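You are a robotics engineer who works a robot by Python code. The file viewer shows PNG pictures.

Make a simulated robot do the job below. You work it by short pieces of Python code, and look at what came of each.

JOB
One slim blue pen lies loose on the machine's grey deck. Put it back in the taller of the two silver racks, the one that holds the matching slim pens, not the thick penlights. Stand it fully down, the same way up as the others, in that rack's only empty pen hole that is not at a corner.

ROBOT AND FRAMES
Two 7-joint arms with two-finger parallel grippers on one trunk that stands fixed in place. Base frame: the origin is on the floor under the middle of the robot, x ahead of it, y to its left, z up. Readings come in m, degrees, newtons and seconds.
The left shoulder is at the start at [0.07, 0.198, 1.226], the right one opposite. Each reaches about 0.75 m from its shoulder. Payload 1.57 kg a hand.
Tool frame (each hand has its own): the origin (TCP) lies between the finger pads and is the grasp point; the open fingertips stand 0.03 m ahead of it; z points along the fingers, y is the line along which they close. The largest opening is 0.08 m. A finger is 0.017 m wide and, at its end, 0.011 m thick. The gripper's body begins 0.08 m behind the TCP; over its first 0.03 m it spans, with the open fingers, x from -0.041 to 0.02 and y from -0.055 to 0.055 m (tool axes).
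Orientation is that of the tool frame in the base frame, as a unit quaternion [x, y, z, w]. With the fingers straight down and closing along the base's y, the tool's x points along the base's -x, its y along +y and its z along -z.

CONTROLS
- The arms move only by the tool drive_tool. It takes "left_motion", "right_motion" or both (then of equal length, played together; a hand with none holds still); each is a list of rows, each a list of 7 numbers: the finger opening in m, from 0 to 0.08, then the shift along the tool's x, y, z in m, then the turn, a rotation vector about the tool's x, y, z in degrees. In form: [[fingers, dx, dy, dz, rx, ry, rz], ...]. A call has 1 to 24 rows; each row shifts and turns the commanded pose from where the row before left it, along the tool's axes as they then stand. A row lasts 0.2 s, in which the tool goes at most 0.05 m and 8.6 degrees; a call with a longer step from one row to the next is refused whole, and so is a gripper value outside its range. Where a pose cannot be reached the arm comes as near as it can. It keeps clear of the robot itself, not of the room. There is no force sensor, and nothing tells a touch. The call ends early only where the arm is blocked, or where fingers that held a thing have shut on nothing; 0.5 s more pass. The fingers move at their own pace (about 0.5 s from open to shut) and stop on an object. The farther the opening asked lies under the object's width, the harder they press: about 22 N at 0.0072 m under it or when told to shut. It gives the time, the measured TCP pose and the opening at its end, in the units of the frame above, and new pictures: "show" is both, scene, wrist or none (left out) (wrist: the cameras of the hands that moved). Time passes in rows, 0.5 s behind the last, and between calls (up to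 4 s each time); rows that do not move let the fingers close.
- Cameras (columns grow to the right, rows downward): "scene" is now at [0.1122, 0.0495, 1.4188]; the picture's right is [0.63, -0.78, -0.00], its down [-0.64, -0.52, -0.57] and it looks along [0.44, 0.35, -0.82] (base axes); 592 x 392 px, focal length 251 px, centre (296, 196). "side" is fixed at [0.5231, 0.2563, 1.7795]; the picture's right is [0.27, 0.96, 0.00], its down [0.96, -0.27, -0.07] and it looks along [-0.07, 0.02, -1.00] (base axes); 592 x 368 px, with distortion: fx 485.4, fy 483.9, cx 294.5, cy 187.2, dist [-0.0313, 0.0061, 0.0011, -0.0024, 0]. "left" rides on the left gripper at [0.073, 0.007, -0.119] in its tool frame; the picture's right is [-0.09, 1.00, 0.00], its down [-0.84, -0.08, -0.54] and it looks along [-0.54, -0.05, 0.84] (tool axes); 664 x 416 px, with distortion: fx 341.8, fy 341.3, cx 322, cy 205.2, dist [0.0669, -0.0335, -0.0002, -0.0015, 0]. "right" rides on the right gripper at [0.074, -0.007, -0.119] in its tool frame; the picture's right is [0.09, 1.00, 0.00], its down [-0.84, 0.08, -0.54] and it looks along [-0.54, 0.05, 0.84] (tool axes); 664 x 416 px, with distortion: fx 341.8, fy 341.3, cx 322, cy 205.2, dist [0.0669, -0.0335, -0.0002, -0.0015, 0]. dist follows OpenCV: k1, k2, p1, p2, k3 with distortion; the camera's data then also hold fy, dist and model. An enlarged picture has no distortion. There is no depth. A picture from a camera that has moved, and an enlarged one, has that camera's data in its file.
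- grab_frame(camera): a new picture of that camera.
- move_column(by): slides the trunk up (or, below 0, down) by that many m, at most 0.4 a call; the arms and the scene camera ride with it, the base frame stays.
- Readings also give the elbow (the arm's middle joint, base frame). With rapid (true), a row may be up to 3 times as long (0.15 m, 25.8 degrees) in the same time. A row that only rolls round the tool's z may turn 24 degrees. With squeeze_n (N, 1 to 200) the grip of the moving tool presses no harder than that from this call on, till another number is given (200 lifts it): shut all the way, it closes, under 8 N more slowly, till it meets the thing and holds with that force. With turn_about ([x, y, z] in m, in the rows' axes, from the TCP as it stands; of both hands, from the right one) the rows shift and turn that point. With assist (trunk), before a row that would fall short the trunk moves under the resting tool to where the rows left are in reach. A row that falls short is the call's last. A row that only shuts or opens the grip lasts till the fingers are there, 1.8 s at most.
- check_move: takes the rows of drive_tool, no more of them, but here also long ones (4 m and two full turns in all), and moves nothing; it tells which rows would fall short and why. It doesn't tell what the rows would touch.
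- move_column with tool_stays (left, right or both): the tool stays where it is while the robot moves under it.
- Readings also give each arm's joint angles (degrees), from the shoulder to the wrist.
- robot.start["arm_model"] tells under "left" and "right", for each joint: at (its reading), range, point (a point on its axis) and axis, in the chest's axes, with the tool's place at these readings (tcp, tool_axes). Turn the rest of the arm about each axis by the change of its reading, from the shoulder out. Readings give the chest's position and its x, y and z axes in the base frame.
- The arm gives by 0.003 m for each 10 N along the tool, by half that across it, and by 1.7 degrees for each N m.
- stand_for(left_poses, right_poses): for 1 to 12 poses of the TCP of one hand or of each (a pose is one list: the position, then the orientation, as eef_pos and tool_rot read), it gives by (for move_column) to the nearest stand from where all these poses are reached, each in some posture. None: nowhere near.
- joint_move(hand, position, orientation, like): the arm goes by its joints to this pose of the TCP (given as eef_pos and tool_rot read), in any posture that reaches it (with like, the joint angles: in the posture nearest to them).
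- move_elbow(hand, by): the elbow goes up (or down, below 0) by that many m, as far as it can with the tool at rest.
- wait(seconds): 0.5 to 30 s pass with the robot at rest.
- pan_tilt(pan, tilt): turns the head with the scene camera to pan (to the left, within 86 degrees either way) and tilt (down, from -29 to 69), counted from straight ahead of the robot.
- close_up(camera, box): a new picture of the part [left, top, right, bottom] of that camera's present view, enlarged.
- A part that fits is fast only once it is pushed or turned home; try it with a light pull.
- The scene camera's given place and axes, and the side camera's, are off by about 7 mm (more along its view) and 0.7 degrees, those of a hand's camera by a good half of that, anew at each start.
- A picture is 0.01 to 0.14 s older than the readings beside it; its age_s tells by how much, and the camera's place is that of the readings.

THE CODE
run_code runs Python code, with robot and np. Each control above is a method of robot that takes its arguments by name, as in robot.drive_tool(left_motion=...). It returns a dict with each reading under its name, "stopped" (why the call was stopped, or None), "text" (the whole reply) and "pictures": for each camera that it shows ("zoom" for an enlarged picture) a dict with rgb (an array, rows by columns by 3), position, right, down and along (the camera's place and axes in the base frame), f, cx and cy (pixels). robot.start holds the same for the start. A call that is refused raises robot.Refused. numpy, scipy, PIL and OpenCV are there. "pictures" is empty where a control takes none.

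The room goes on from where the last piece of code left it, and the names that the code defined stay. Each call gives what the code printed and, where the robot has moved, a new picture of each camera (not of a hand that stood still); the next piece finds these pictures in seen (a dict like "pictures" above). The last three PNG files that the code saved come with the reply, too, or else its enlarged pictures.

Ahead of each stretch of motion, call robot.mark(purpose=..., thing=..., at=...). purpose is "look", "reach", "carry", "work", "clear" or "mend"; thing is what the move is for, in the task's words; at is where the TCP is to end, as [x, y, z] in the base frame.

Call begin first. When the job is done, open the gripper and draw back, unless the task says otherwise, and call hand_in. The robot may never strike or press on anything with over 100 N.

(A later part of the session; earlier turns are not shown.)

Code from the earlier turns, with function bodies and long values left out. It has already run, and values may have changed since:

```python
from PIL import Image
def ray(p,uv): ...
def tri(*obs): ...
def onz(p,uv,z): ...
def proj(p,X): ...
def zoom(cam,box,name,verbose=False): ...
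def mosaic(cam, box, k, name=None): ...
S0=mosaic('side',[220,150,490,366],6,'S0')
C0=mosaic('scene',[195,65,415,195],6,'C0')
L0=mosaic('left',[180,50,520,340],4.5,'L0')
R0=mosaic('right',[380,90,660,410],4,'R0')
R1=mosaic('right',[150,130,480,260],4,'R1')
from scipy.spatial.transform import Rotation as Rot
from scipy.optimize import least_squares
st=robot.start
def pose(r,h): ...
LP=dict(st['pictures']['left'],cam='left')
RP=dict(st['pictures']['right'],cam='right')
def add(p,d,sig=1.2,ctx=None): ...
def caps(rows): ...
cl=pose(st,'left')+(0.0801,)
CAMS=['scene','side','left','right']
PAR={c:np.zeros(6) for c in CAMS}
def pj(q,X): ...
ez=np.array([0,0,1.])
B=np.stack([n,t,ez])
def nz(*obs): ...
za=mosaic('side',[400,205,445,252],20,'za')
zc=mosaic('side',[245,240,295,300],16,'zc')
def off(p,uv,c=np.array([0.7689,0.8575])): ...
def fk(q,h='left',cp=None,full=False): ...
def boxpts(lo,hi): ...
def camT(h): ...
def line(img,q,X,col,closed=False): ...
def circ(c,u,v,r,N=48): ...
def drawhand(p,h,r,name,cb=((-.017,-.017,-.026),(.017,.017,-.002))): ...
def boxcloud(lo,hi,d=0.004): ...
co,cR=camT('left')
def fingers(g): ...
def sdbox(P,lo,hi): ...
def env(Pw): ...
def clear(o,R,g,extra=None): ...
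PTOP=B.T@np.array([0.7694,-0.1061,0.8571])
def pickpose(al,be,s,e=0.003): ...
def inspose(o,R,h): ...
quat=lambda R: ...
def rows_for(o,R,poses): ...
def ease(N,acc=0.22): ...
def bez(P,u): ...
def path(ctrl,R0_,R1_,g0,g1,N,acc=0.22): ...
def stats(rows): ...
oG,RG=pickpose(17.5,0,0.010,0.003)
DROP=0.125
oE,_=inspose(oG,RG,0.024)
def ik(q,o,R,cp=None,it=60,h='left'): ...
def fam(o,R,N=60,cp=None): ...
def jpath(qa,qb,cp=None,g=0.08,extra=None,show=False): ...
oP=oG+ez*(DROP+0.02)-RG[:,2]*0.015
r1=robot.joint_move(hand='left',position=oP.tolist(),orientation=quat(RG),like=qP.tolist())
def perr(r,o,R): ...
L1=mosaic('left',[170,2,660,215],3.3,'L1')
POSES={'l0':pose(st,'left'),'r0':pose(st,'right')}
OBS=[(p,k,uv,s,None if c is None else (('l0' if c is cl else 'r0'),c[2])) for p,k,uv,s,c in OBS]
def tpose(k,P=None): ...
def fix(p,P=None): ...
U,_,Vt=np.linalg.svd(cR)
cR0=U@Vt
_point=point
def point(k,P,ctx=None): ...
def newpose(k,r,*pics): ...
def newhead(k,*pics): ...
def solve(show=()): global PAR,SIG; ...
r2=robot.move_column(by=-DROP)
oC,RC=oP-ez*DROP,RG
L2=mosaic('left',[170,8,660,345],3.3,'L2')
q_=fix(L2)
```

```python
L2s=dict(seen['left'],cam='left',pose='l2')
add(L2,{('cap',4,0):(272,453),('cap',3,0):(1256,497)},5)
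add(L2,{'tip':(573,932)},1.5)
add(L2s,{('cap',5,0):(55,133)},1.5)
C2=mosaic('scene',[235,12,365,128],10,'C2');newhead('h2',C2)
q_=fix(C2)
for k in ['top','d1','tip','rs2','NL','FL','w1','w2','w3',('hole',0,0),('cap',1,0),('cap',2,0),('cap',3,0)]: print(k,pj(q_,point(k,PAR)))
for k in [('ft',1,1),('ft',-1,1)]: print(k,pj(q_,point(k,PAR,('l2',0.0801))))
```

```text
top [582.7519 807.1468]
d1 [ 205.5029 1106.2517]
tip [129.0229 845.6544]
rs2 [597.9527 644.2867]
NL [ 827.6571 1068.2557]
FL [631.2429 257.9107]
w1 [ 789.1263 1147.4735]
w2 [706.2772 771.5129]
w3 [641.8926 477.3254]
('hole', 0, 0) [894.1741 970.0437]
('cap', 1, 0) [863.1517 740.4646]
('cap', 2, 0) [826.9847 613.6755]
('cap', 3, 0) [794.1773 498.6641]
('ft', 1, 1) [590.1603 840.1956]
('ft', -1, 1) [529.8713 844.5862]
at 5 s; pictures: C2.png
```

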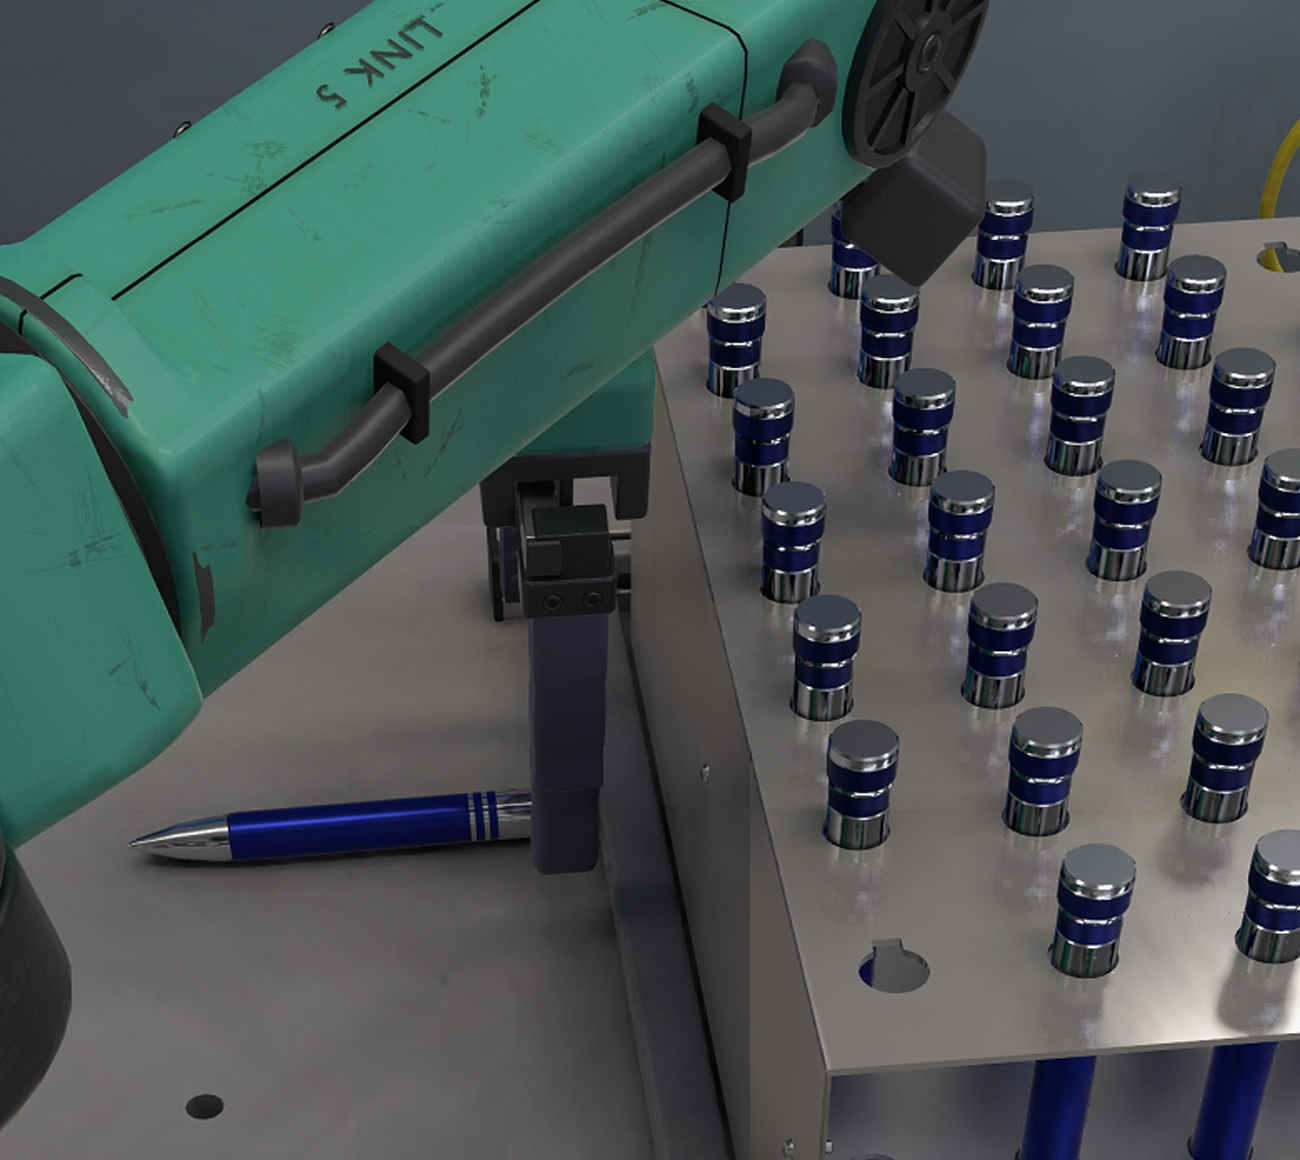

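```python
add(C2,{'d1':(205,1106),'tip':(129,846),'NL':(828,1070),'w1':(790,1147),'w2':(705,771),('hole',0,0):(894,970),('cap',1,0):(864,738),('cap',2,0):(828,612),('cap',3,0):(795,497),('cap',4,0):(765,393),('cap',0,1):(1098,864),('cap',1,1):(1048,726),('cap',1,2):(1233,713),('cap',2,2):(1178,588),('cap',6,2):(1153,184)},2)
solve(['top'])
a=PAR['rack'][3];n=np.array([np.cos(a),np.sin(a),0]);t=np.array([-np.sin(a),np.cos(a),0]);B=np.stack([n,t,ez])
o2,R2=tpose('l2')
print('true',B@o2,'cmd',B@oC,'read',B@POSES['l2'][0],np.degrees(Rot.from_matrix(RC.T@R2).as_rotvec()))
print('top',B@PAR['top'],'tip',B@PAR['tip'],'deck',PAR['d1'][2],'NL',B@PAR['NL'])
CAPS=np.array([(B@point(('cap',i,j),PAR))[:2] for i in range(7) for j in range(5) if (i,j) not in[(0,0),(0,3),(6,4)]])
PTOP=PAR['top'].copy();PTOP[2]=PAR['d1'][2]+0.0075
oG2,RG2=pickpose(17.5,0,0.0095,0.003)
print(B@oG2,B@oG,clear(oG2,RG2,0.02)[:5],np.linalg.norm((oG2-0.21*RG2[:,2])-[0.0705,0.198,1.102]))
def drawpen(p,top,ax,name=None,img=None):
    q=fix(p);img=p['rgb'].copy() if img is None else img
    v=np.cross(ax,top-q['position']);v/=np.linalg.norm(v)
    for sg in(1,-1): line(img,q,[top+ax*s+sg*v*r for s,r in[(0,.0075),(.008,.0075),(.008,.0066),(.104,.0066),(.1318,0)]],(0,255,0))
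    if name: Image.fromarray(img).save(name+'.png')
    return img
axp=PAR['tip']-PTOP;axp/=np.linalg.norm(axp)
im=drawpen(L2,PTOP,axp);Image.fromarray(im[520:980,400:720]).resize((640,920)).save('o1.png')
```

```text
rms 3.009914016401172
  out side ('hole', 0, 0) [ 2.9878 -1.5494]
  out side tip [ 1.1552 -3.1157]
  out scene ('cap', 4, 4) [ 5.3532 -0.051 ]
  out scene ('hole', 0, 0) [-3.0368 -0.2826]
  out scene w2 [-2.9702 -0.5091]
  out scene tip [-3.5197  3.1643]
  out left ('cap', 1, 4) [-4.7477  2.4324]
  out left ('hole', 0, 0) [ 3.0777 -1.4789]
  out left w2 [ 0.5554 -3.2724]
  out right ('hole', 0, 0) [ 4.0114 -0.7509]
  out scene d1 [ 2.1062 -9.3011]
  out scene tip [11.3197 -5.406 ]
  out scene NL [-9.6453 -0.0502]
  out scene w1 [-4.0668  3.0626]
  out scene w2 [ 8.9782 -4.2857]
  out scene ('hole', 0, 0) [-7.699   1.1541]
  out scene ('cap', 2, 0) [10.2094 -2.7517]
  out scene ('cap', 3, 0) [19.0295 -4.3874]
  out scene ('cap', 4, 0) [27.0336 -6.4877]
  out scene ('cap', 0, 1) [-2.4443  6.8946]
  out scene ('cap', 1, 1) [7.4797 2.6687]
  out scene ('cap', 1, 2) [12.3353  6.3016]
  out scene ('cap', 2, 2) [21.9028  3.863 ]
  out scene ('cap', 6, 2) [-97.2999   3.373 ]
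scene [ 0.0052 -0.0007  0.0038 -0.0086 -0.016   0.0061] +- [0.0011 0.0009 0.0015 0.0011 0.0014 0.0017]
side [-0.0035  0.0044  0.0114  0.0143  0.0135  0.0075] +- [0.0012 0.0014 0.0018 0.0017 0.0015 0.0018]
left [-0.0008 -0.0027 -0.0086  0.0021 -0.002  -0.004 ] +- [0.0002 0.0004 0.0007 0.0016 0.0014 0.0016]
right [ 0.0017 -0.0006  0.0035  0.0126  0.0036 -0.0026] +- [0.0003 0.0004 0.0007 0.0022 0.002  0.0021]
rack [0.4929 0.2841 0.962  0.7756 0.0486 0.0399 0.0209 0.0553] +- [0.0006 0.0006 0.0009 0.0018 0.0001 0.0001 0.0002 0.0004]
ft [0.0082 0.0007 0.0299] +- [0.0001 0.0002 0.0004]
sc [ 0.0185  0.0185  0.0337 -0.0883] +- [0.0003 0.0002 0.0002 0.0006]
d1 [0.4615 0.474  0.8501] +- [0.0007 0.0008 0.0011]
tip [0.5243 0.5658 0.8534] +- [0.0008 0.001  0.0012]
Pl0 [-0.0017 -0.0001 -0.0013 -0.0045  0.0046 -0.0017] +- [0.0007 0.0007 0.0007 0.0017 0.0018 0.0018]
Pr0 [-0.0002  0.0006 -0.001  -0.0045  0.0038 -0.0027] +- [0.0008 0.0009 0.0007 0.0017 0.0021 0.0023]
Pl1 [-0.0011  0.0022  0.001   0.0012 -0.0036  0.0046] +- [0.0007 0.0007 0.0007 0.002  0.002  0.0018]
Pl2 [-0.0008  0.0004  0.0002 -0.      0.0048  0.0017] +- [0.0007 0.0007 0.0008 0.0025 0.0022 0.0022]
Ph2 [ 0.013  -0.0009  0.0072  0.0021 -0.0154 -0.0297] +- [0.0008 0.0008 0.0009 0.0012 0.0013 0.0014]
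top [0.6184 0.4708 0.8569] +- [0.0008 0.001  0.0019]
true [ 0.7562 -0.0876  0.9175] cmd [ 0.7578 -0.0879  0.9172] read [ 0.7566 -0.0884  0.9179] [-0.108   0.1893  0.1546]
top [ 0.7711 -0.0968  0.8569] tip [0.7705 0.0369 0.8534] deck 0.850077480169557 NL [ 0.5212 -0.1251  0.9622]
[ 0.763  -0.0873  0.8833] [ 0.7623 -0.0879  0.8829] [(-1.2, 'fing', 'deck'), (8.5, 'cam', 'pens'), (12.8, 'fing', 'rail'), (20.5, 'flange', 'pens'), (22.2, 'cam', 'rack')] 0.5417551203233311
at 5 s; pictures: o1.png
```

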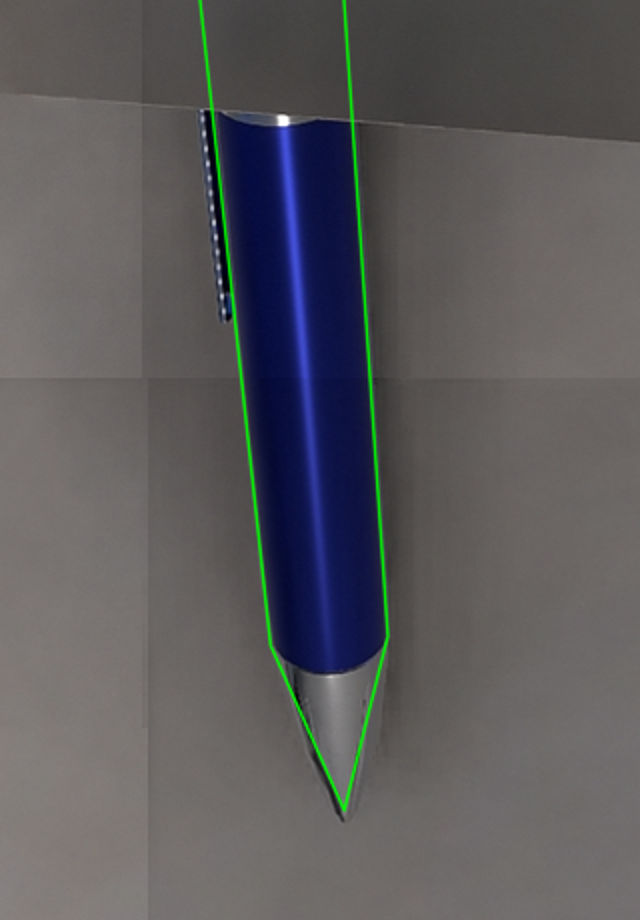

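```python
OBS=[(p,('cap',6,3) if (p is C2 and k==('cap',6,2)) else k,uv,s,c) for p,k,uv,s,c in OBS]
solve(['top'])
def update():
    global a,n,t,B,CAPS,OFF
    a=PAR['rack'][3];n=np.array([np.cos(a),np.sin(a),0]);t=np.array([-np.sin(a),np.cos(a),0]);B=np.stack([n,t,ez])
    OFF=B@PAR['NL']-np.array([0.5196,-0.1314,0.9616])
    CAPS=np.array([(B@point(('cap',i,j),PAR)-OFF)[:2] for i in range(7) for j in range(5) if (i,j) not in[(0,0),(0,3),(6,4)]])
_env=env
def env(Pw): return _env(Pw-B.T@OFF)
update()
o2,R2=tpose('l2')
print('true',B@o2,'cmd',B@oC,'read',B@POSES['l2'][0],np.degrees(Rot.from_matrix(RC.T@R2).as_rotvec()))
print('top',B@PAR['top'],'tip',B@PAR['tip'],'deck',PAR['d1'][2],'NL',B@PAR['NL'])
PTOP=PAR['top'].copy();PTOP[2]=PAR['d1'][2]+0.0075
oG2,RG2=pickpose(17.5,0,0.0095,0.003)
print(B@oG2,B@oG,clear(oG2,RG2,0.02)[:5],np.linalg.norm((oG2-0.21*RG2[:,2])-[0.0705,0.198,1.102]))
axp=PAR['tip']-PTOP;axp/=np.linalg.norm(axp)
im=drawpen(L2,PTOP,axp);Image.fromarray(im[520:980,400:720]).resize((640,920)).save('o1.png')
```

```text
rms 0.4391530083674163
scene [-0.0001  0.0007  0.0014 -0.007  -0.0058  0.0042] +- [0.0011 0.0009 0.0015 0.0011 0.0014 0.0017]
side [ 0.0013 -0.0001  0.0087  0.0063  0.0069  0.0038] +- [0.0012 0.0014 0.0018 0.0017 0.0015 0.0018]
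left [-0.001  -0.0029 -0.0088  0.0013 -0.001  -0.0066] +- [0.0002 0.0004 0.0007 0.0016 0.0014 0.0016]
right [ 0.0014 -0.001   0.0031  0.0095  0.0043 -0.0033] +- [0.0003 0.0004 0.0007 0.0022 0.002  0.0021]
rack [0.4948 0.2824 0.9618 0.7839 0.0489 0.0399 0.0213 0.0552] +- [0.0006 0.0006 0.0009 0.0018 0.0001 0.0001 0.0002 0.0004]
ft [0.0083 0.0008 0.0299] +- [0.0001 0.0002 0.0004]
sc [ 0.0194  0.0185  0.0337 -0.0889] +- [0.0003 0.0002 0.0002 0.0006]
d1 [0.4633 0.4725 0.8498] +- [0.0007 0.0008 0.0011]
tip [0.5265 0.5624 0.8566] +- [0.0008 0.001  0.0012]
Pl0 [-0.001   0.0005 -0.0008  0.0011 -0.0013  0.0003] +- [0.0007 0.0007 0.0007 0.0017 0.0018 0.0018]
Pr0 [ 0.     -0.0003 -0.0008 -0.001   0.0002 -0.0014] +- [0.0008 0.0009 0.0007 0.0017 0.0021 0.0023]
Pl1 [-0.0005  0.0015  0.0007  0.0009  0.001  -0.0004] +- [0.0007 0.0007 0.0007 0.002  0.002  0.0018]
Pl2 [ 0.     -0.0003  0.0002 -0.0002  0.0037 -0.0005] +- [0.0007 0.0007 0.0008 0.0025 0.0022 0.0022]
Ph2 [-0.      0.0002  0.0004  0.0004 -0.0002  0.0003] +- [0.0008 0.0008 0.0009 0.0012 0.0013 0.0014]
top [0.6202 0.4698 0.8575] +- [0.0008 0.001  0.0019]
true [ 0.7562 -0.0947  0.9178] cmd [ 0.757  -0.0941  0.9172] read [ 0.7558 -0.0947  0.9179] [-0.118   0.1212  0.0292]
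top [ 0.7709 -0.1051  0.8575] tip [0.7699 0.0266 0.8566] deck 0.8498324777310176 NL [ 0.5204 -0.1307  0.9618]
[ 0.7628 -0.0956  0.8831] [ 0.7615 -0.0941  0.8829] [(-1.6, 'fing', 'deck'), (3.9, 'fing', 'rail'), (7.6, 'cam', 'pens'), (15.2, 'body', 'rack'), (19.4, 'flange', 'pens')] 0.5431338703041327
at 5 s; pictures: o1.png
```

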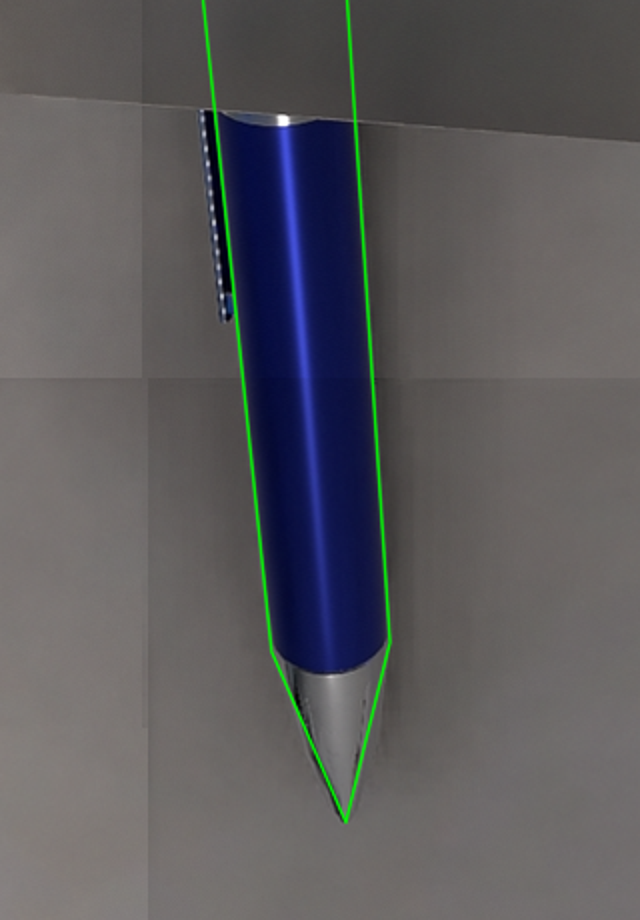

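```python
def drive(poses,**kw):
    global oC,RC
    rows=rows_for(oC,RC,poses)
    r=robot.drive_tool(left_motion=rows,**kw)
    oC,RC=poses[-1][0],poses[-1][1]
    print('stopped',r['stopped'],'t',r['t'],'pos',r['left_eef_pos'],'open',r['left_opening'],'q',r['left_joint angles'],'chest',r['chest position']);perr(r,oC,RC)
    return r
oG2,RG2=pickpose(17.8,0,0.009,0.002)
tgt=oC+(oG2-o2)
PP=[(p,R,0.021) for p,R,_ in path([oC,tgt-RG2[:,2]*0.015,tgt],RC,RG2,0,0,7,0.45)]
c=robot.check_move(left_motion=rows_for(oC,RC,PP));print(c['text'])
if 'every row' in c['text']:
    r3=drive(PP)
    C3=mosaic('scene',[262,62,322,108],18,'C3');newhead('h3',C3)
    L3=mosaic('left',[170,100,560,345],3.3,'L3');newpose('l3',r3,L3)
```

```text
every row is in reach
stopped None t 7.1 pos [0.6061, 0.4701, 0.8859] open 0.0208 q [77.6, 40.0, -67.0, 41.7, 60.1, -80.0, 135.2] chest [0.0025, 0.0003, 1.1024]
err ntz mm [-2.0884  0.5734  2.5092] rot(tool) [-0.11   -0.0107 -0.1051]
at 7 s; pictures: scene, left, side, C3.png, L3.png
```

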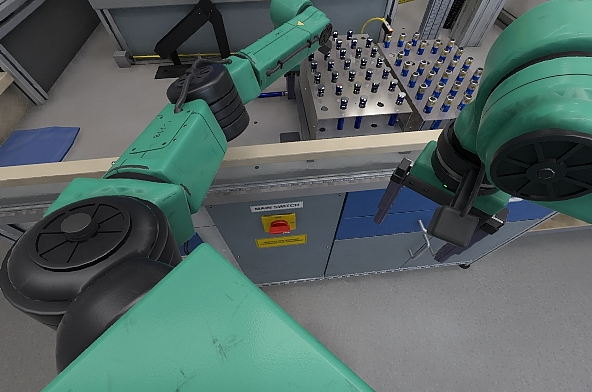

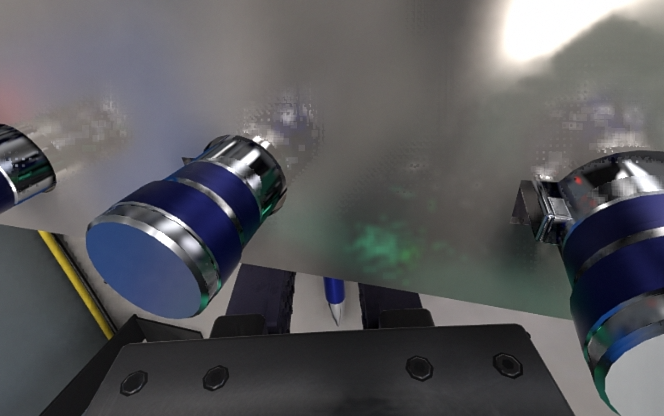

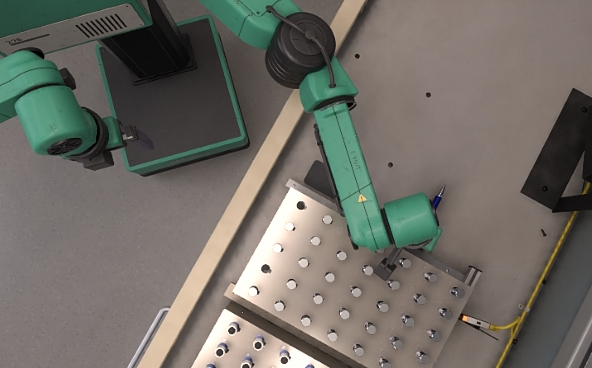

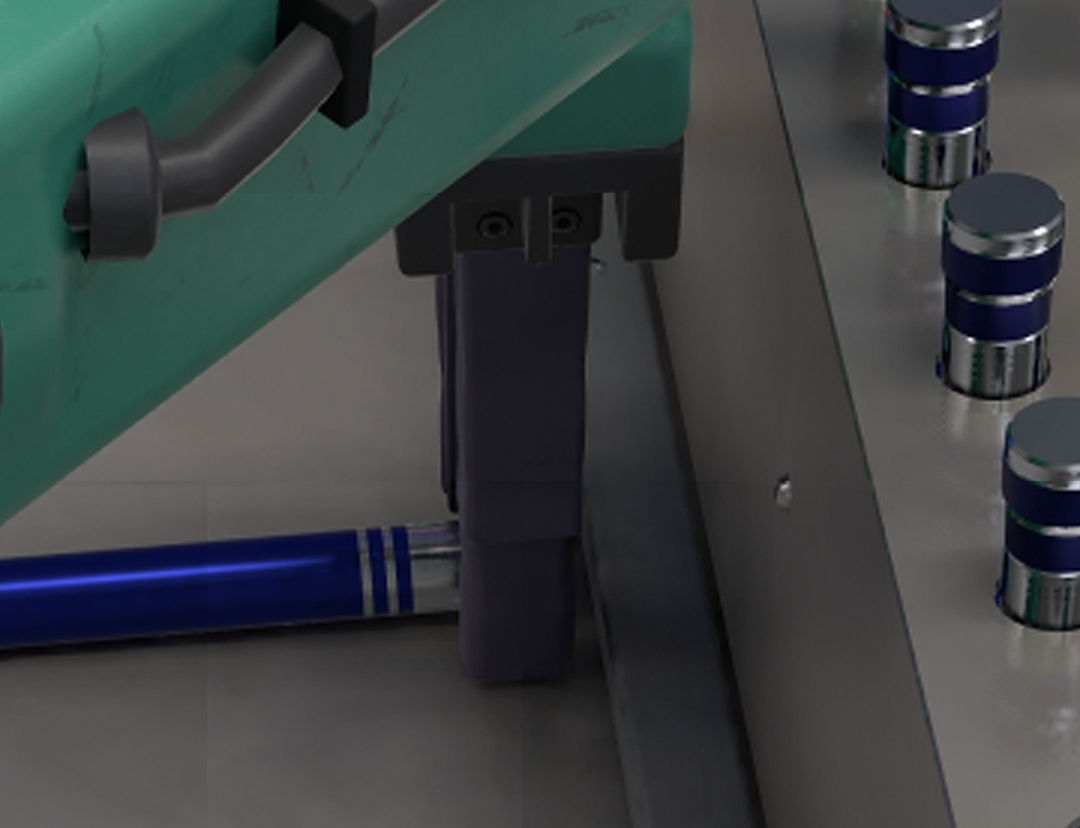

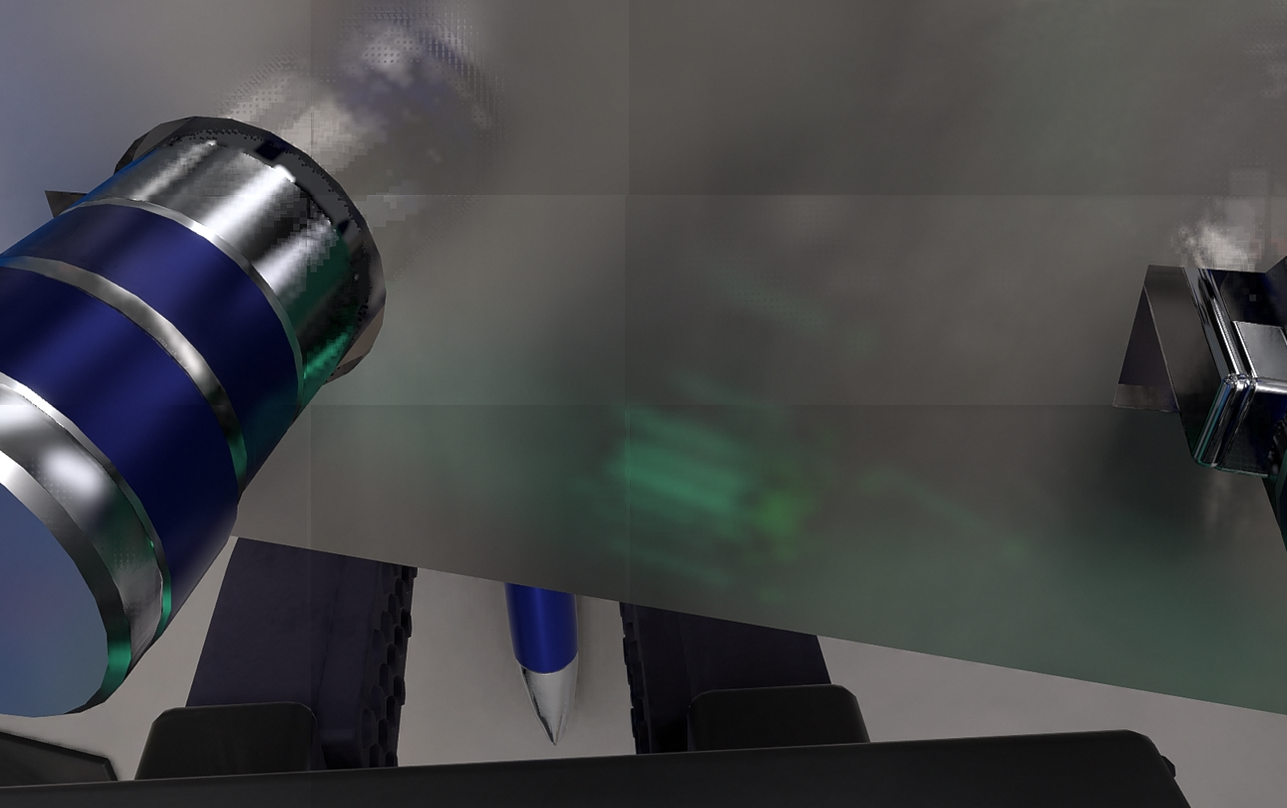

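```python
PAR['notch']=np.array([0.0105,0.00315])
_point2=point
def point(k,P,ctx=None):
    if k[0]=='nt': 
        a_=P['rack'][3];return _point2(('hole',k[1],k[2]),P)+P['notch'][0]*np.array([np.cos(a_),np.sin(a_),0])+k[3]*P['notch'][1]*np.array([-np.sin(a_),np.cos(a_),0])
    return _point2(k,P,ctx)
L3s=dict(seen['left'],cam='left',pose='l3')
add(zc,{('nt',0,3,1):(432,487),('nt',0,3,-1):(403,541),('hole',0,3):(329,464)},1.5)
add(L1,{('nt',3,0,-1):(961,69),('nt',3,0,1):(958,117),('nt',2,0,-1):(1355,46),('nt',2,0,1):(1340,98)},1.5)
add(L2,{('nt',3,0,-1):(990,297),('nt',3,0,1):(975,399)},1.5)
add(L3,{('nt',3,0,-1):(1149,264),('nt',3,0,1):(1112,407),('nt',4,0,-1):(45,190),'tip':(555,745)},2)
add(L3s,{('cap',4,0):(146,268)},3)
solve(['top','notch']);update()
o3,R3=tpose('l3')
print('true',B@o3,'cmd',B@oC,'read',B@POSES['l3'][0],np.degrees(Rot.from_matrix(RC.T@R3).as_rotvec()),'l2',B@tpose('l2')[0])
PTOP=PAR['top'].copy();PTOP[2]=PAR['d1'][2]+0.0075
print('pen top in tool',R3.T@(PTOP-o3),R3.T@(PAR['tip']-o3),clear(o3,R3,0.021)[:4],PAR['d1'][2])
```

```text
rms 0.4657118218126493
scene [-0.0004  0.0004  0.0013 -0.0074 -0.0057  0.0041] +- [0.0011 0.0009 0.0015 0.001  0.0013 0.0016]
side [ 0.0016 -0.0004  0.0085  0.0062  0.0068  0.0039] +- [0.0012 0.0014 0.0017 0.0016 0.0014 0.0017]
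left [-0.001  -0.0028 -0.0088  0.0018 -0.0009 -0.0073] +- [0.0002 0.0004 0.0007 0.0016 0.0014 0.0016]
right [ 0.0014 -0.0009  0.0031  0.0095  0.0042 -0.0033] +- [0.0003 0.0004 0.0007 0.0022 0.002  0.0021]
rack [0.4947 0.2825 0.9621 0.7842 0.0489 0.04   0.021  0.0553] +- [0.0006 0.0006 0.0008 0.0017 0.0001 0.0001 0.0002 0.0004]
ft [0.0083 0.0008 0.0299] +- [0.0001 0.0002 0.0004]
sc [ 0.0193  0.0185  0.0337 -0.0889] +- [0.0003 0.0002 0.0002 0.0006]
d1 [0.4632 0.4726 0.8499] +- [0.0006 0.0007 0.001 ]
tip [0.5264 0.5626 0.8565] +- [0.0007 0.0009 0.001 ]
Pl0 [-0.001   0.0007 -0.001   0.0013 -0.0016  0.0009] +- [0.0007 0.0006 0.0007 0.0017 0.0018 0.0017]
Pr0 [ 0.0001 -0.0001 -0.001  -0.0008  0.     -0.0015] +- [0.0008 0.0009 0.0007 0.0017 0.0021 0.0023]
Pl1 [-0.0007  0.0015  0.0007  0.0008  0.0007 -0.0003] +- [0.0006 0.0006 0.0006 0.002  0.0019 0.0016]
Pl2 [ 0.0002 -0.0003  0.0002  0.0009  0.0034 -0.0015] +- [0.0006 0.0006 0.0007 0.0024 0.002  0.002 ]
Ph2 [ 0.      0.0002  0.0004  0.0003 -0.0002  0.0003] +- [0.0008 0.0008 0.0009 0.0012 0.0013 0.0014]
Ph3 [ 0.  0. -0. -0.  0.  0.] +- [0.0012 0.0012 0.0012 0.003  0.003  0.003 ]
Pl3 [ 0.0004  0.0004  0.0002 -0.0002  0.0013 -0.0009] +- [0.0006 0.0006 0.0007 0.0023 0.0021 0.0019]
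top [0.6201 0.47   0.8575] +- [0.0007 0.0009 0.0018]
notch [0.0105 0.0032] +- [0.0001 0.    ]
true [ 0.7608 -0.0957  0.8855] cmd [ 0.7632 -0.0958  0.8834] read [ 0.7611 -0.0953  0.8859] [-0.119   0.0616 -0.1546] l2 [ 0.7561 -0.0951  0.9178]
pen top in tool [ 0.0095 -0.0011  0.0299] [-0.1222 -0.0003  0.0303] [(0.4, 'fing', 'deck'), (3.9, 'fing', 'rail'), (7.6, 'cam', 'pens'), (15.1, 'body', 'rack')] 0.8498628488974184
at 7 s; pictures: none, as the robot has not moved
```

```python
d=RC@np.array([0,-0.0007,0.002])
r4=drive([(oC+d*0.5,RC,0.0175),(oC+d,RC,0.0175),(oC+d,RC,0.0175),(oC+d,RC,0.0)])
C4=mosaic('scene',[262,62,322,108],18,'C4')
L4=mosaic('left',[170,100,560,345],3.3,'L4');newpose('l4',r4,L4)
```

```text
stopped None t 7.9 pos [0.6081, 0.4705, 0.8842] open 0.0138 q [77.7, 39.5, -67.1, 40.8, 60.1, -79.6, 134.8] chest [0.0024, 0.0, 1.1023]
err ntz mm [-1.6677 -0.5548  2.4995] rot(tool) [0.0475 0.0737 0.0333]
at 8 s; pictures: scene, left, side, C4.png, L4.png
```

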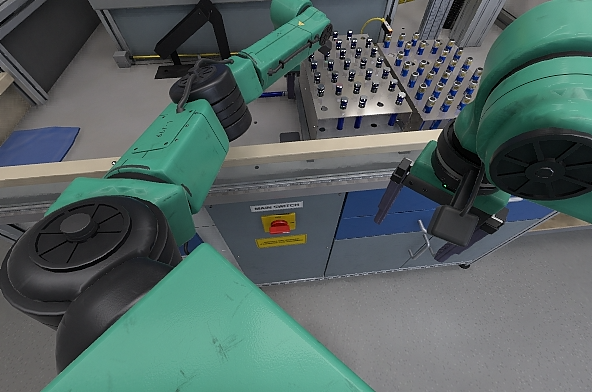

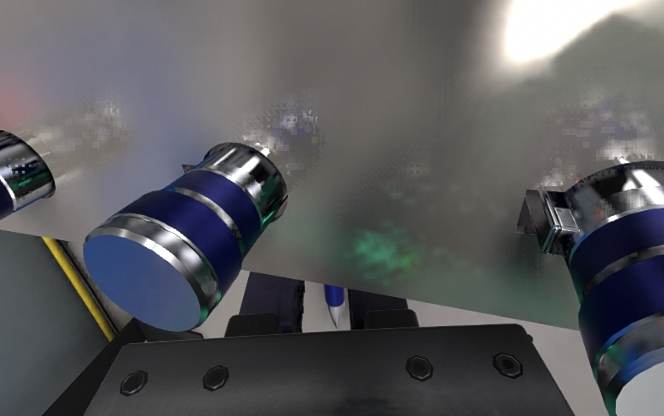

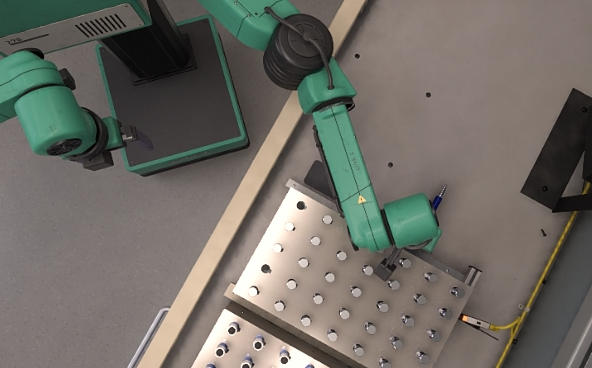

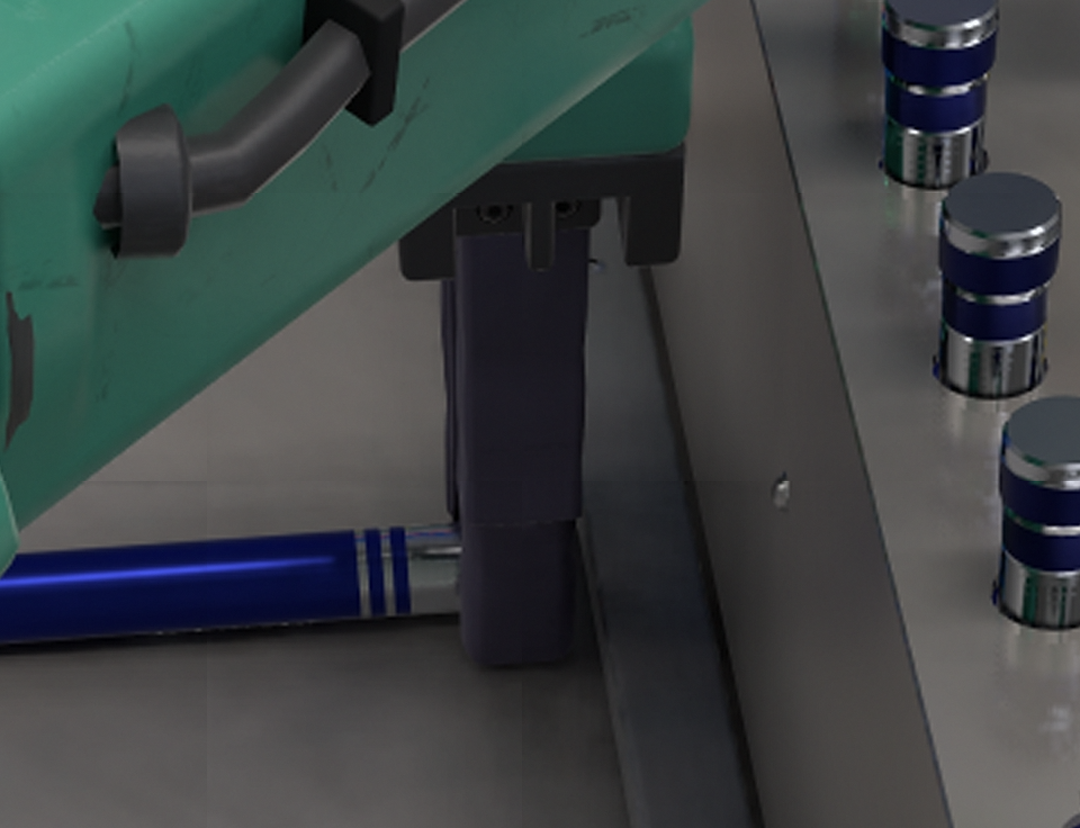

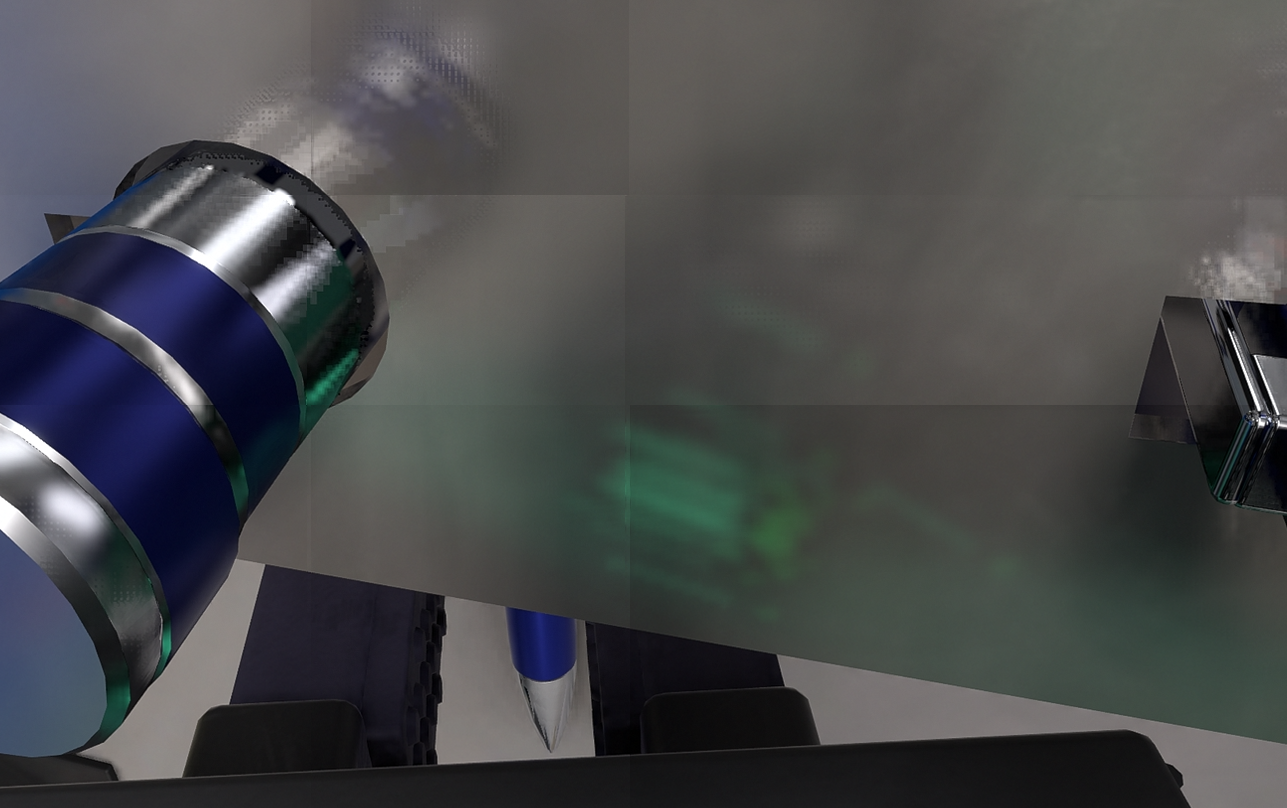

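```python
add(L4,{('nt',3,0,-1):(1166,295),('nt',3,0,1):(1129,438),('nt',4,0,-1):(44,213)},2)
PAR['tip4']=PAR['tip'].copy()
add(L4,{'tip':(551.5,754)},3)
del PAR['tip4']
solve(['top']);update()
o4,R4=tpose('l4')
print('true',B@o4,'cmd',B@oC,'l3',B@tpose('l3')[0])
PTOP=PAR['top'].copy();PTOP[2]=PAR['d1'][2]+0.0075
print('pen top in tool',R4.T@(PTOP-o4),R4.T@(PAR['tip']-o4),clear(o4,R4,0.0138)[:4],PAR['d1'][2])
print(r4['text'])
```

```text
rms 0.4732540157763184
scene [-0.0004  0.0004  0.0012 -0.0072 -0.0058  0.0042] +- [0.0011 0.0009 0.0015 0.001  0.0013 0.0016]
side [ 0.0014 -0.0004  0.0082  0.006   0.0072  0.004 ] +- [0.0012 0.0014 0.0017 0.0016 0.0014 0.0017]
left [-0.0011 -0.0027 -0.0088  0.0021 -0.0005 -0.0074] +- [0.0002 0.0004 0.0007 0.0016 0.0014 0.0016]
right [ 0.0015 -0.0009  0.003   0.0096  0.0042 -0.0033] +- [0.0003 0.0004 0.0007 0.0022 0.002  0.0021]
rack [0.4949 0.2827 0.962  0.7842 0.0489 0.04   0.0211 0.0554] +- [0.0005 0.0006 0.0008 0.0017 0.0001 0.0001 0.0002 0.0004]
ft [0.0083 0.0008 0.0299] +- [0.0001 0.0002 0.0004]
sc [ 0.0193  0.0185  0.0337 -0.089 ] +- [0.0003 0.0002 0.0002 0.0006]
d1 [0.4634 0.473  0.8497] +- [0.0006 0.0007 0.0009]
tip [0.5267 0.563  0.8564] +- [0.0006 0.0008 0.001 ]
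Pl0 [-0.001   0.0009 -0.0011  0.0012 -0.0019  0.0011] +- [0.0007 0.0006 0.0006 0.0017 0.0018 0.0016]
Pr0 [ 0.     -0.0001 -0.0009 -0.0009 -0.     -0.0015] +- [0.0008 0.0009 0.0007 0.0017 0.0021 0.0022]
Pl1 [-0.0007  0.0012  0.0008  0.0015  0.0005  0.0001] +- [0.0006 0.0006 0.0005 0.0019 0.0018 0.0016]
Pl2 [ 0.0002 -0.0006  0.0004  0.0014  0.0032 -0.0009] +- [0.0006 0.0005 0.0006 0.0024 0.0019 0.002 ]
Ph2 [ 0.      0.0002  0.0004  0.0003 -0.0003  0.0003] +- [0.0008 0.0008 0.0009 0.0012 0.0013 0.0013]
Ph3 [-0.  0.  0.  0.  0. -0.] +- [0.0012 0.0012 0.0012 0.003  0.003  0.003 ]
Pl3 [ 0.0004  0.0001  0.0004  0.0003  0.001  -0.0002] +- [0.0006 0.0006 0.0006 0.0023 0.002  0.0019]
Pl4 [ 0.0001  0.0011 -0.0004 -0.0028  0.0012 -0.0023] +- [0.0006 0.0006 0.0006 0.0024 0.0022 0.002 ]
top [0.6204 0.4703 0.8574] +- [0.0007 0.0008 0.0018]
true [ 0.7617 -0.0964  0.8842] cmd [ 0.7645 -0.0958  0.8817] l3 [ 0.7611 -0.0957  0.8854]
pen top in tool [ 0.0086 -0.001   0.0287] [-0.1232 -0.0001  0.0289] [(0.3, 'fing', 'deck'), (3.1, 'fing', 'rail'), (6.8, 'cam', 'pens'), (14.5, 'body', 'rack')] 0.8497261157513443
t: 7.9
left_eef_pos: [0.6081, 0.4705, 0.8842]
left_tool_rot: [0.912, -0.379, 0.06, -0.143]
left_opening: 0.0138
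left_joint angles: [77.7, 39.5, -67.1, 40.8, 60.1, -79.6, 134.8]
left_elbow: [0.2804, 0.3349, 1.0701]
right_eef_pos: [0.3294, 0.0216, 0.9952]
right_tool_rot: [0.0, 1.0, 0.0, -0.001]
right_opening: 0.08
right_joint angles: [111.0, 23.6, -85.2, 122.3, 113.4, -90.7, 99.6]
right_elbow: [0.2928, -0.2731, 1.1922]
left joints allow a turn about the tool's z of: [310.0, -40.0]
trunk travel left (down, up): [-0.675, 0.265]
chest position: [0.0024, 0.0, 1.1023]
chest axes: [[1.0, -0.0001, -0.0016], [0.0001, 1.0, 0.0001], [0.0016, -0.0001, 1.0]]
head pan, tilt: [38.7, 55.3]
at 8 s; pictures: none, as the robot has not moved
```

```python
robot.mark(purpose='carry',thing='slim blue pen',at=oE.tolist())
tgt=oC+ez*0.03-n*0.006+t*0.002
r5=drive(path([oC,oC+ez*0.012,tgt],RC,RC,0,0,5,0.45))
C5=mosaic('scene',[232,50,322,110],12,'C5')
L5=mosaic('left',[230,100,460,345],3.3,'L5');newpose('l5',r5,L5)
```

```text
stopped None t 9.4 pos [0.6032, 0.4688, 0.9101] open 0.0138 q [78.5, 43.1, -65.2, 48.3, 59.2, -84.4, 137.1] chest [0.003, 0.0015, 1.1019]
err ntz mm [-0.3373 -0.2978 -1.6005] rot(tool) [ 0.2566 -0.0131  0.0469]
at 9 s; pictures: scene, left, side, C5.png, L5.png
```

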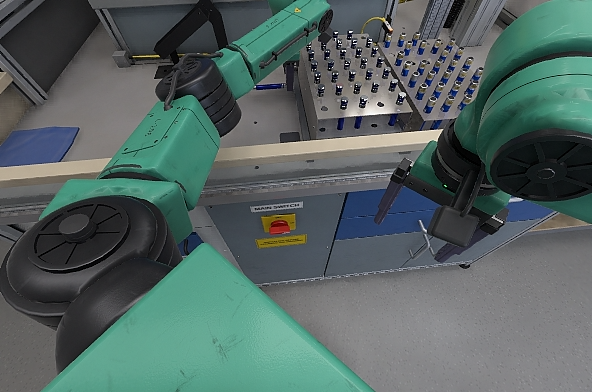

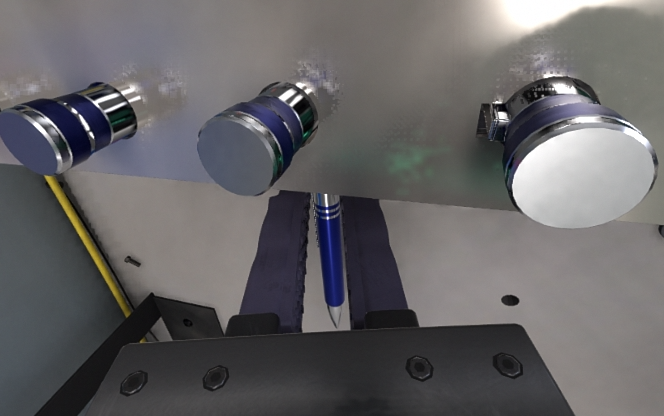

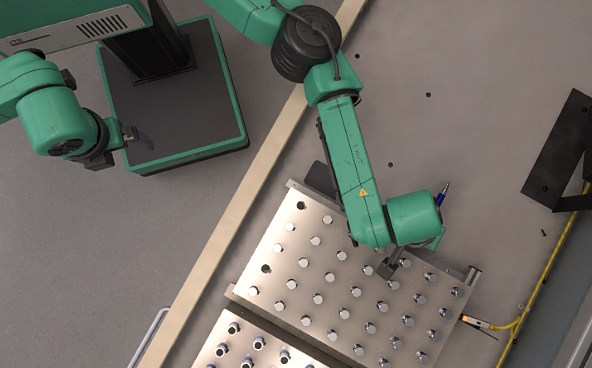

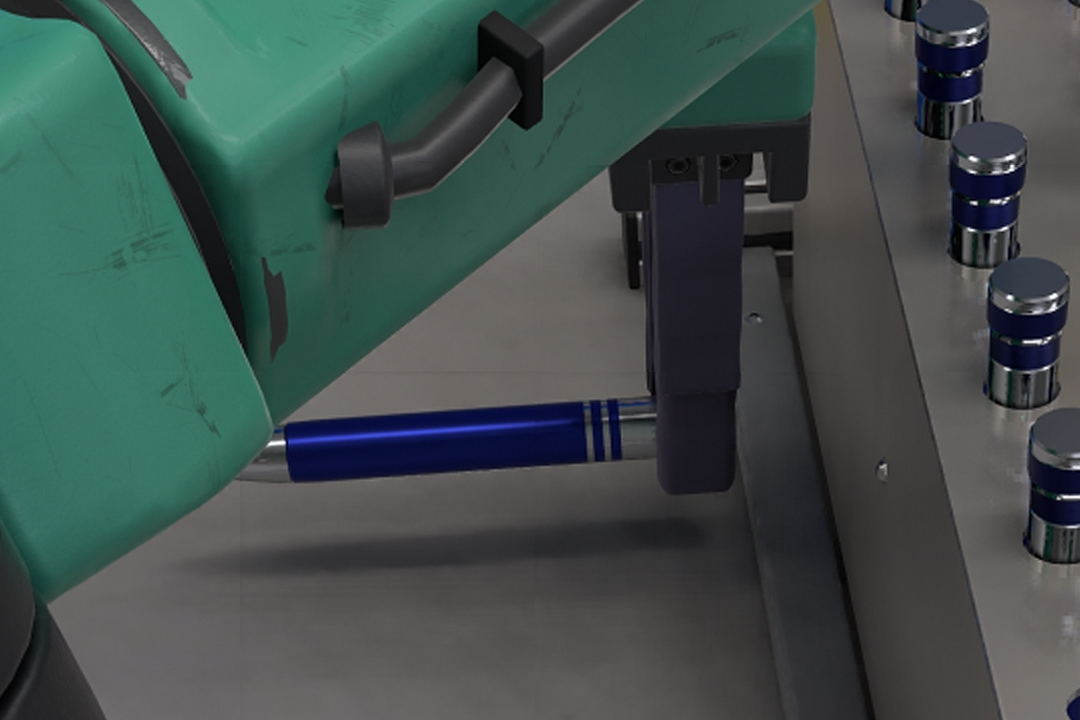

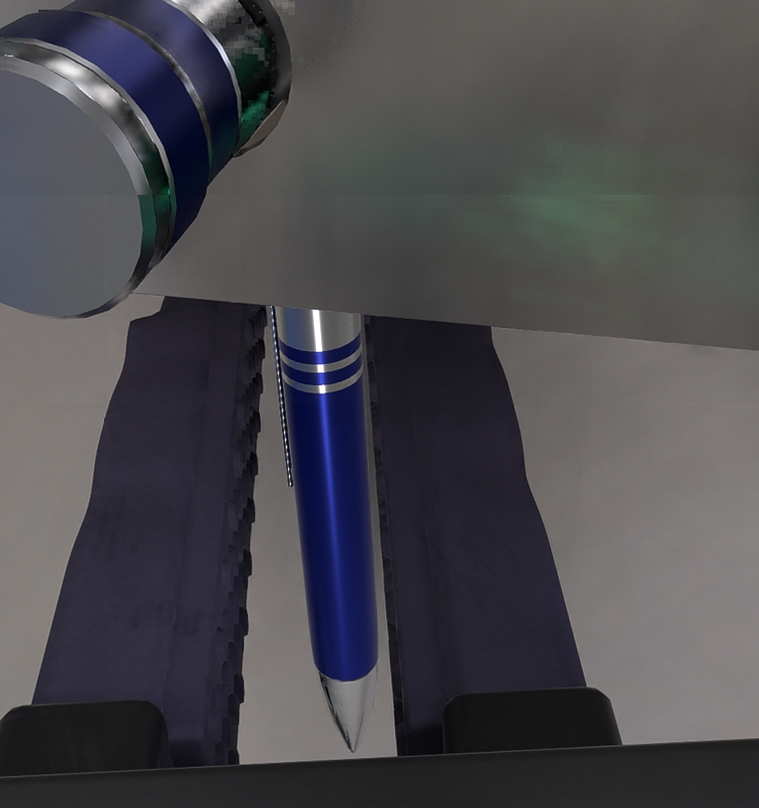

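```python
r6=robot.move_column(by=0.225);oC=oC+ez*0.225
print(r6['text']);perr(r6,oC,RC)
L6=mosaic('left',[285,135,375,340],6,'L6');newpose('l6',r6,L6)
L6b=mosaic('left',[300,140,350,205],16,'L6b');L6b['pose']='l6'
C6=mosaic('scene',[215,70,320,135],10,'C6');newhead('h6',C6)
```

```text
t: 12.8
left_eef_pos: [0.604, 0.4697, 1.1353]
left_tool_rot: [0.913, -0.379, 0.058, -0.142]
left_opening: 0.0
left_joint angles: [80.0, 42.9, -68.0, 47.3, 61.2, -83.8, 137.0]
left_elbow: [0.2681, 0.3502, 1.3003]
right_eef_pos: [0.3301, 0.0227, 1.2182]
right_tool_rot: [0.0, 1.0, -0.002, -0.001]
right_opening: 0.08
right_joint angles: [111.4, 23.8, -85.3, 122.5, 113.6, -90.6, 99.6]
right_elbow: [0.2936, -0.2729, 1.4173]
trunk travel left (down, up): [-0.9, 0.04]
chest position: [0.0044, 0.0008, 1.3254]
chest axes: [[1.0, 0.0, -0.0032], [0.0, 1.0, -0.0012], [0.0032, 0.0012, 1.0]]
head pan, tilt: [38.7, 55.3]
err ntz mm [ 0.8647 -0.2256 -1.4005] rot(tool) [-0.1602 -0.0988  0.0158]
at 13 s; pictures: scene, right, left, side, L6.png, L6b.png, C6.png
```

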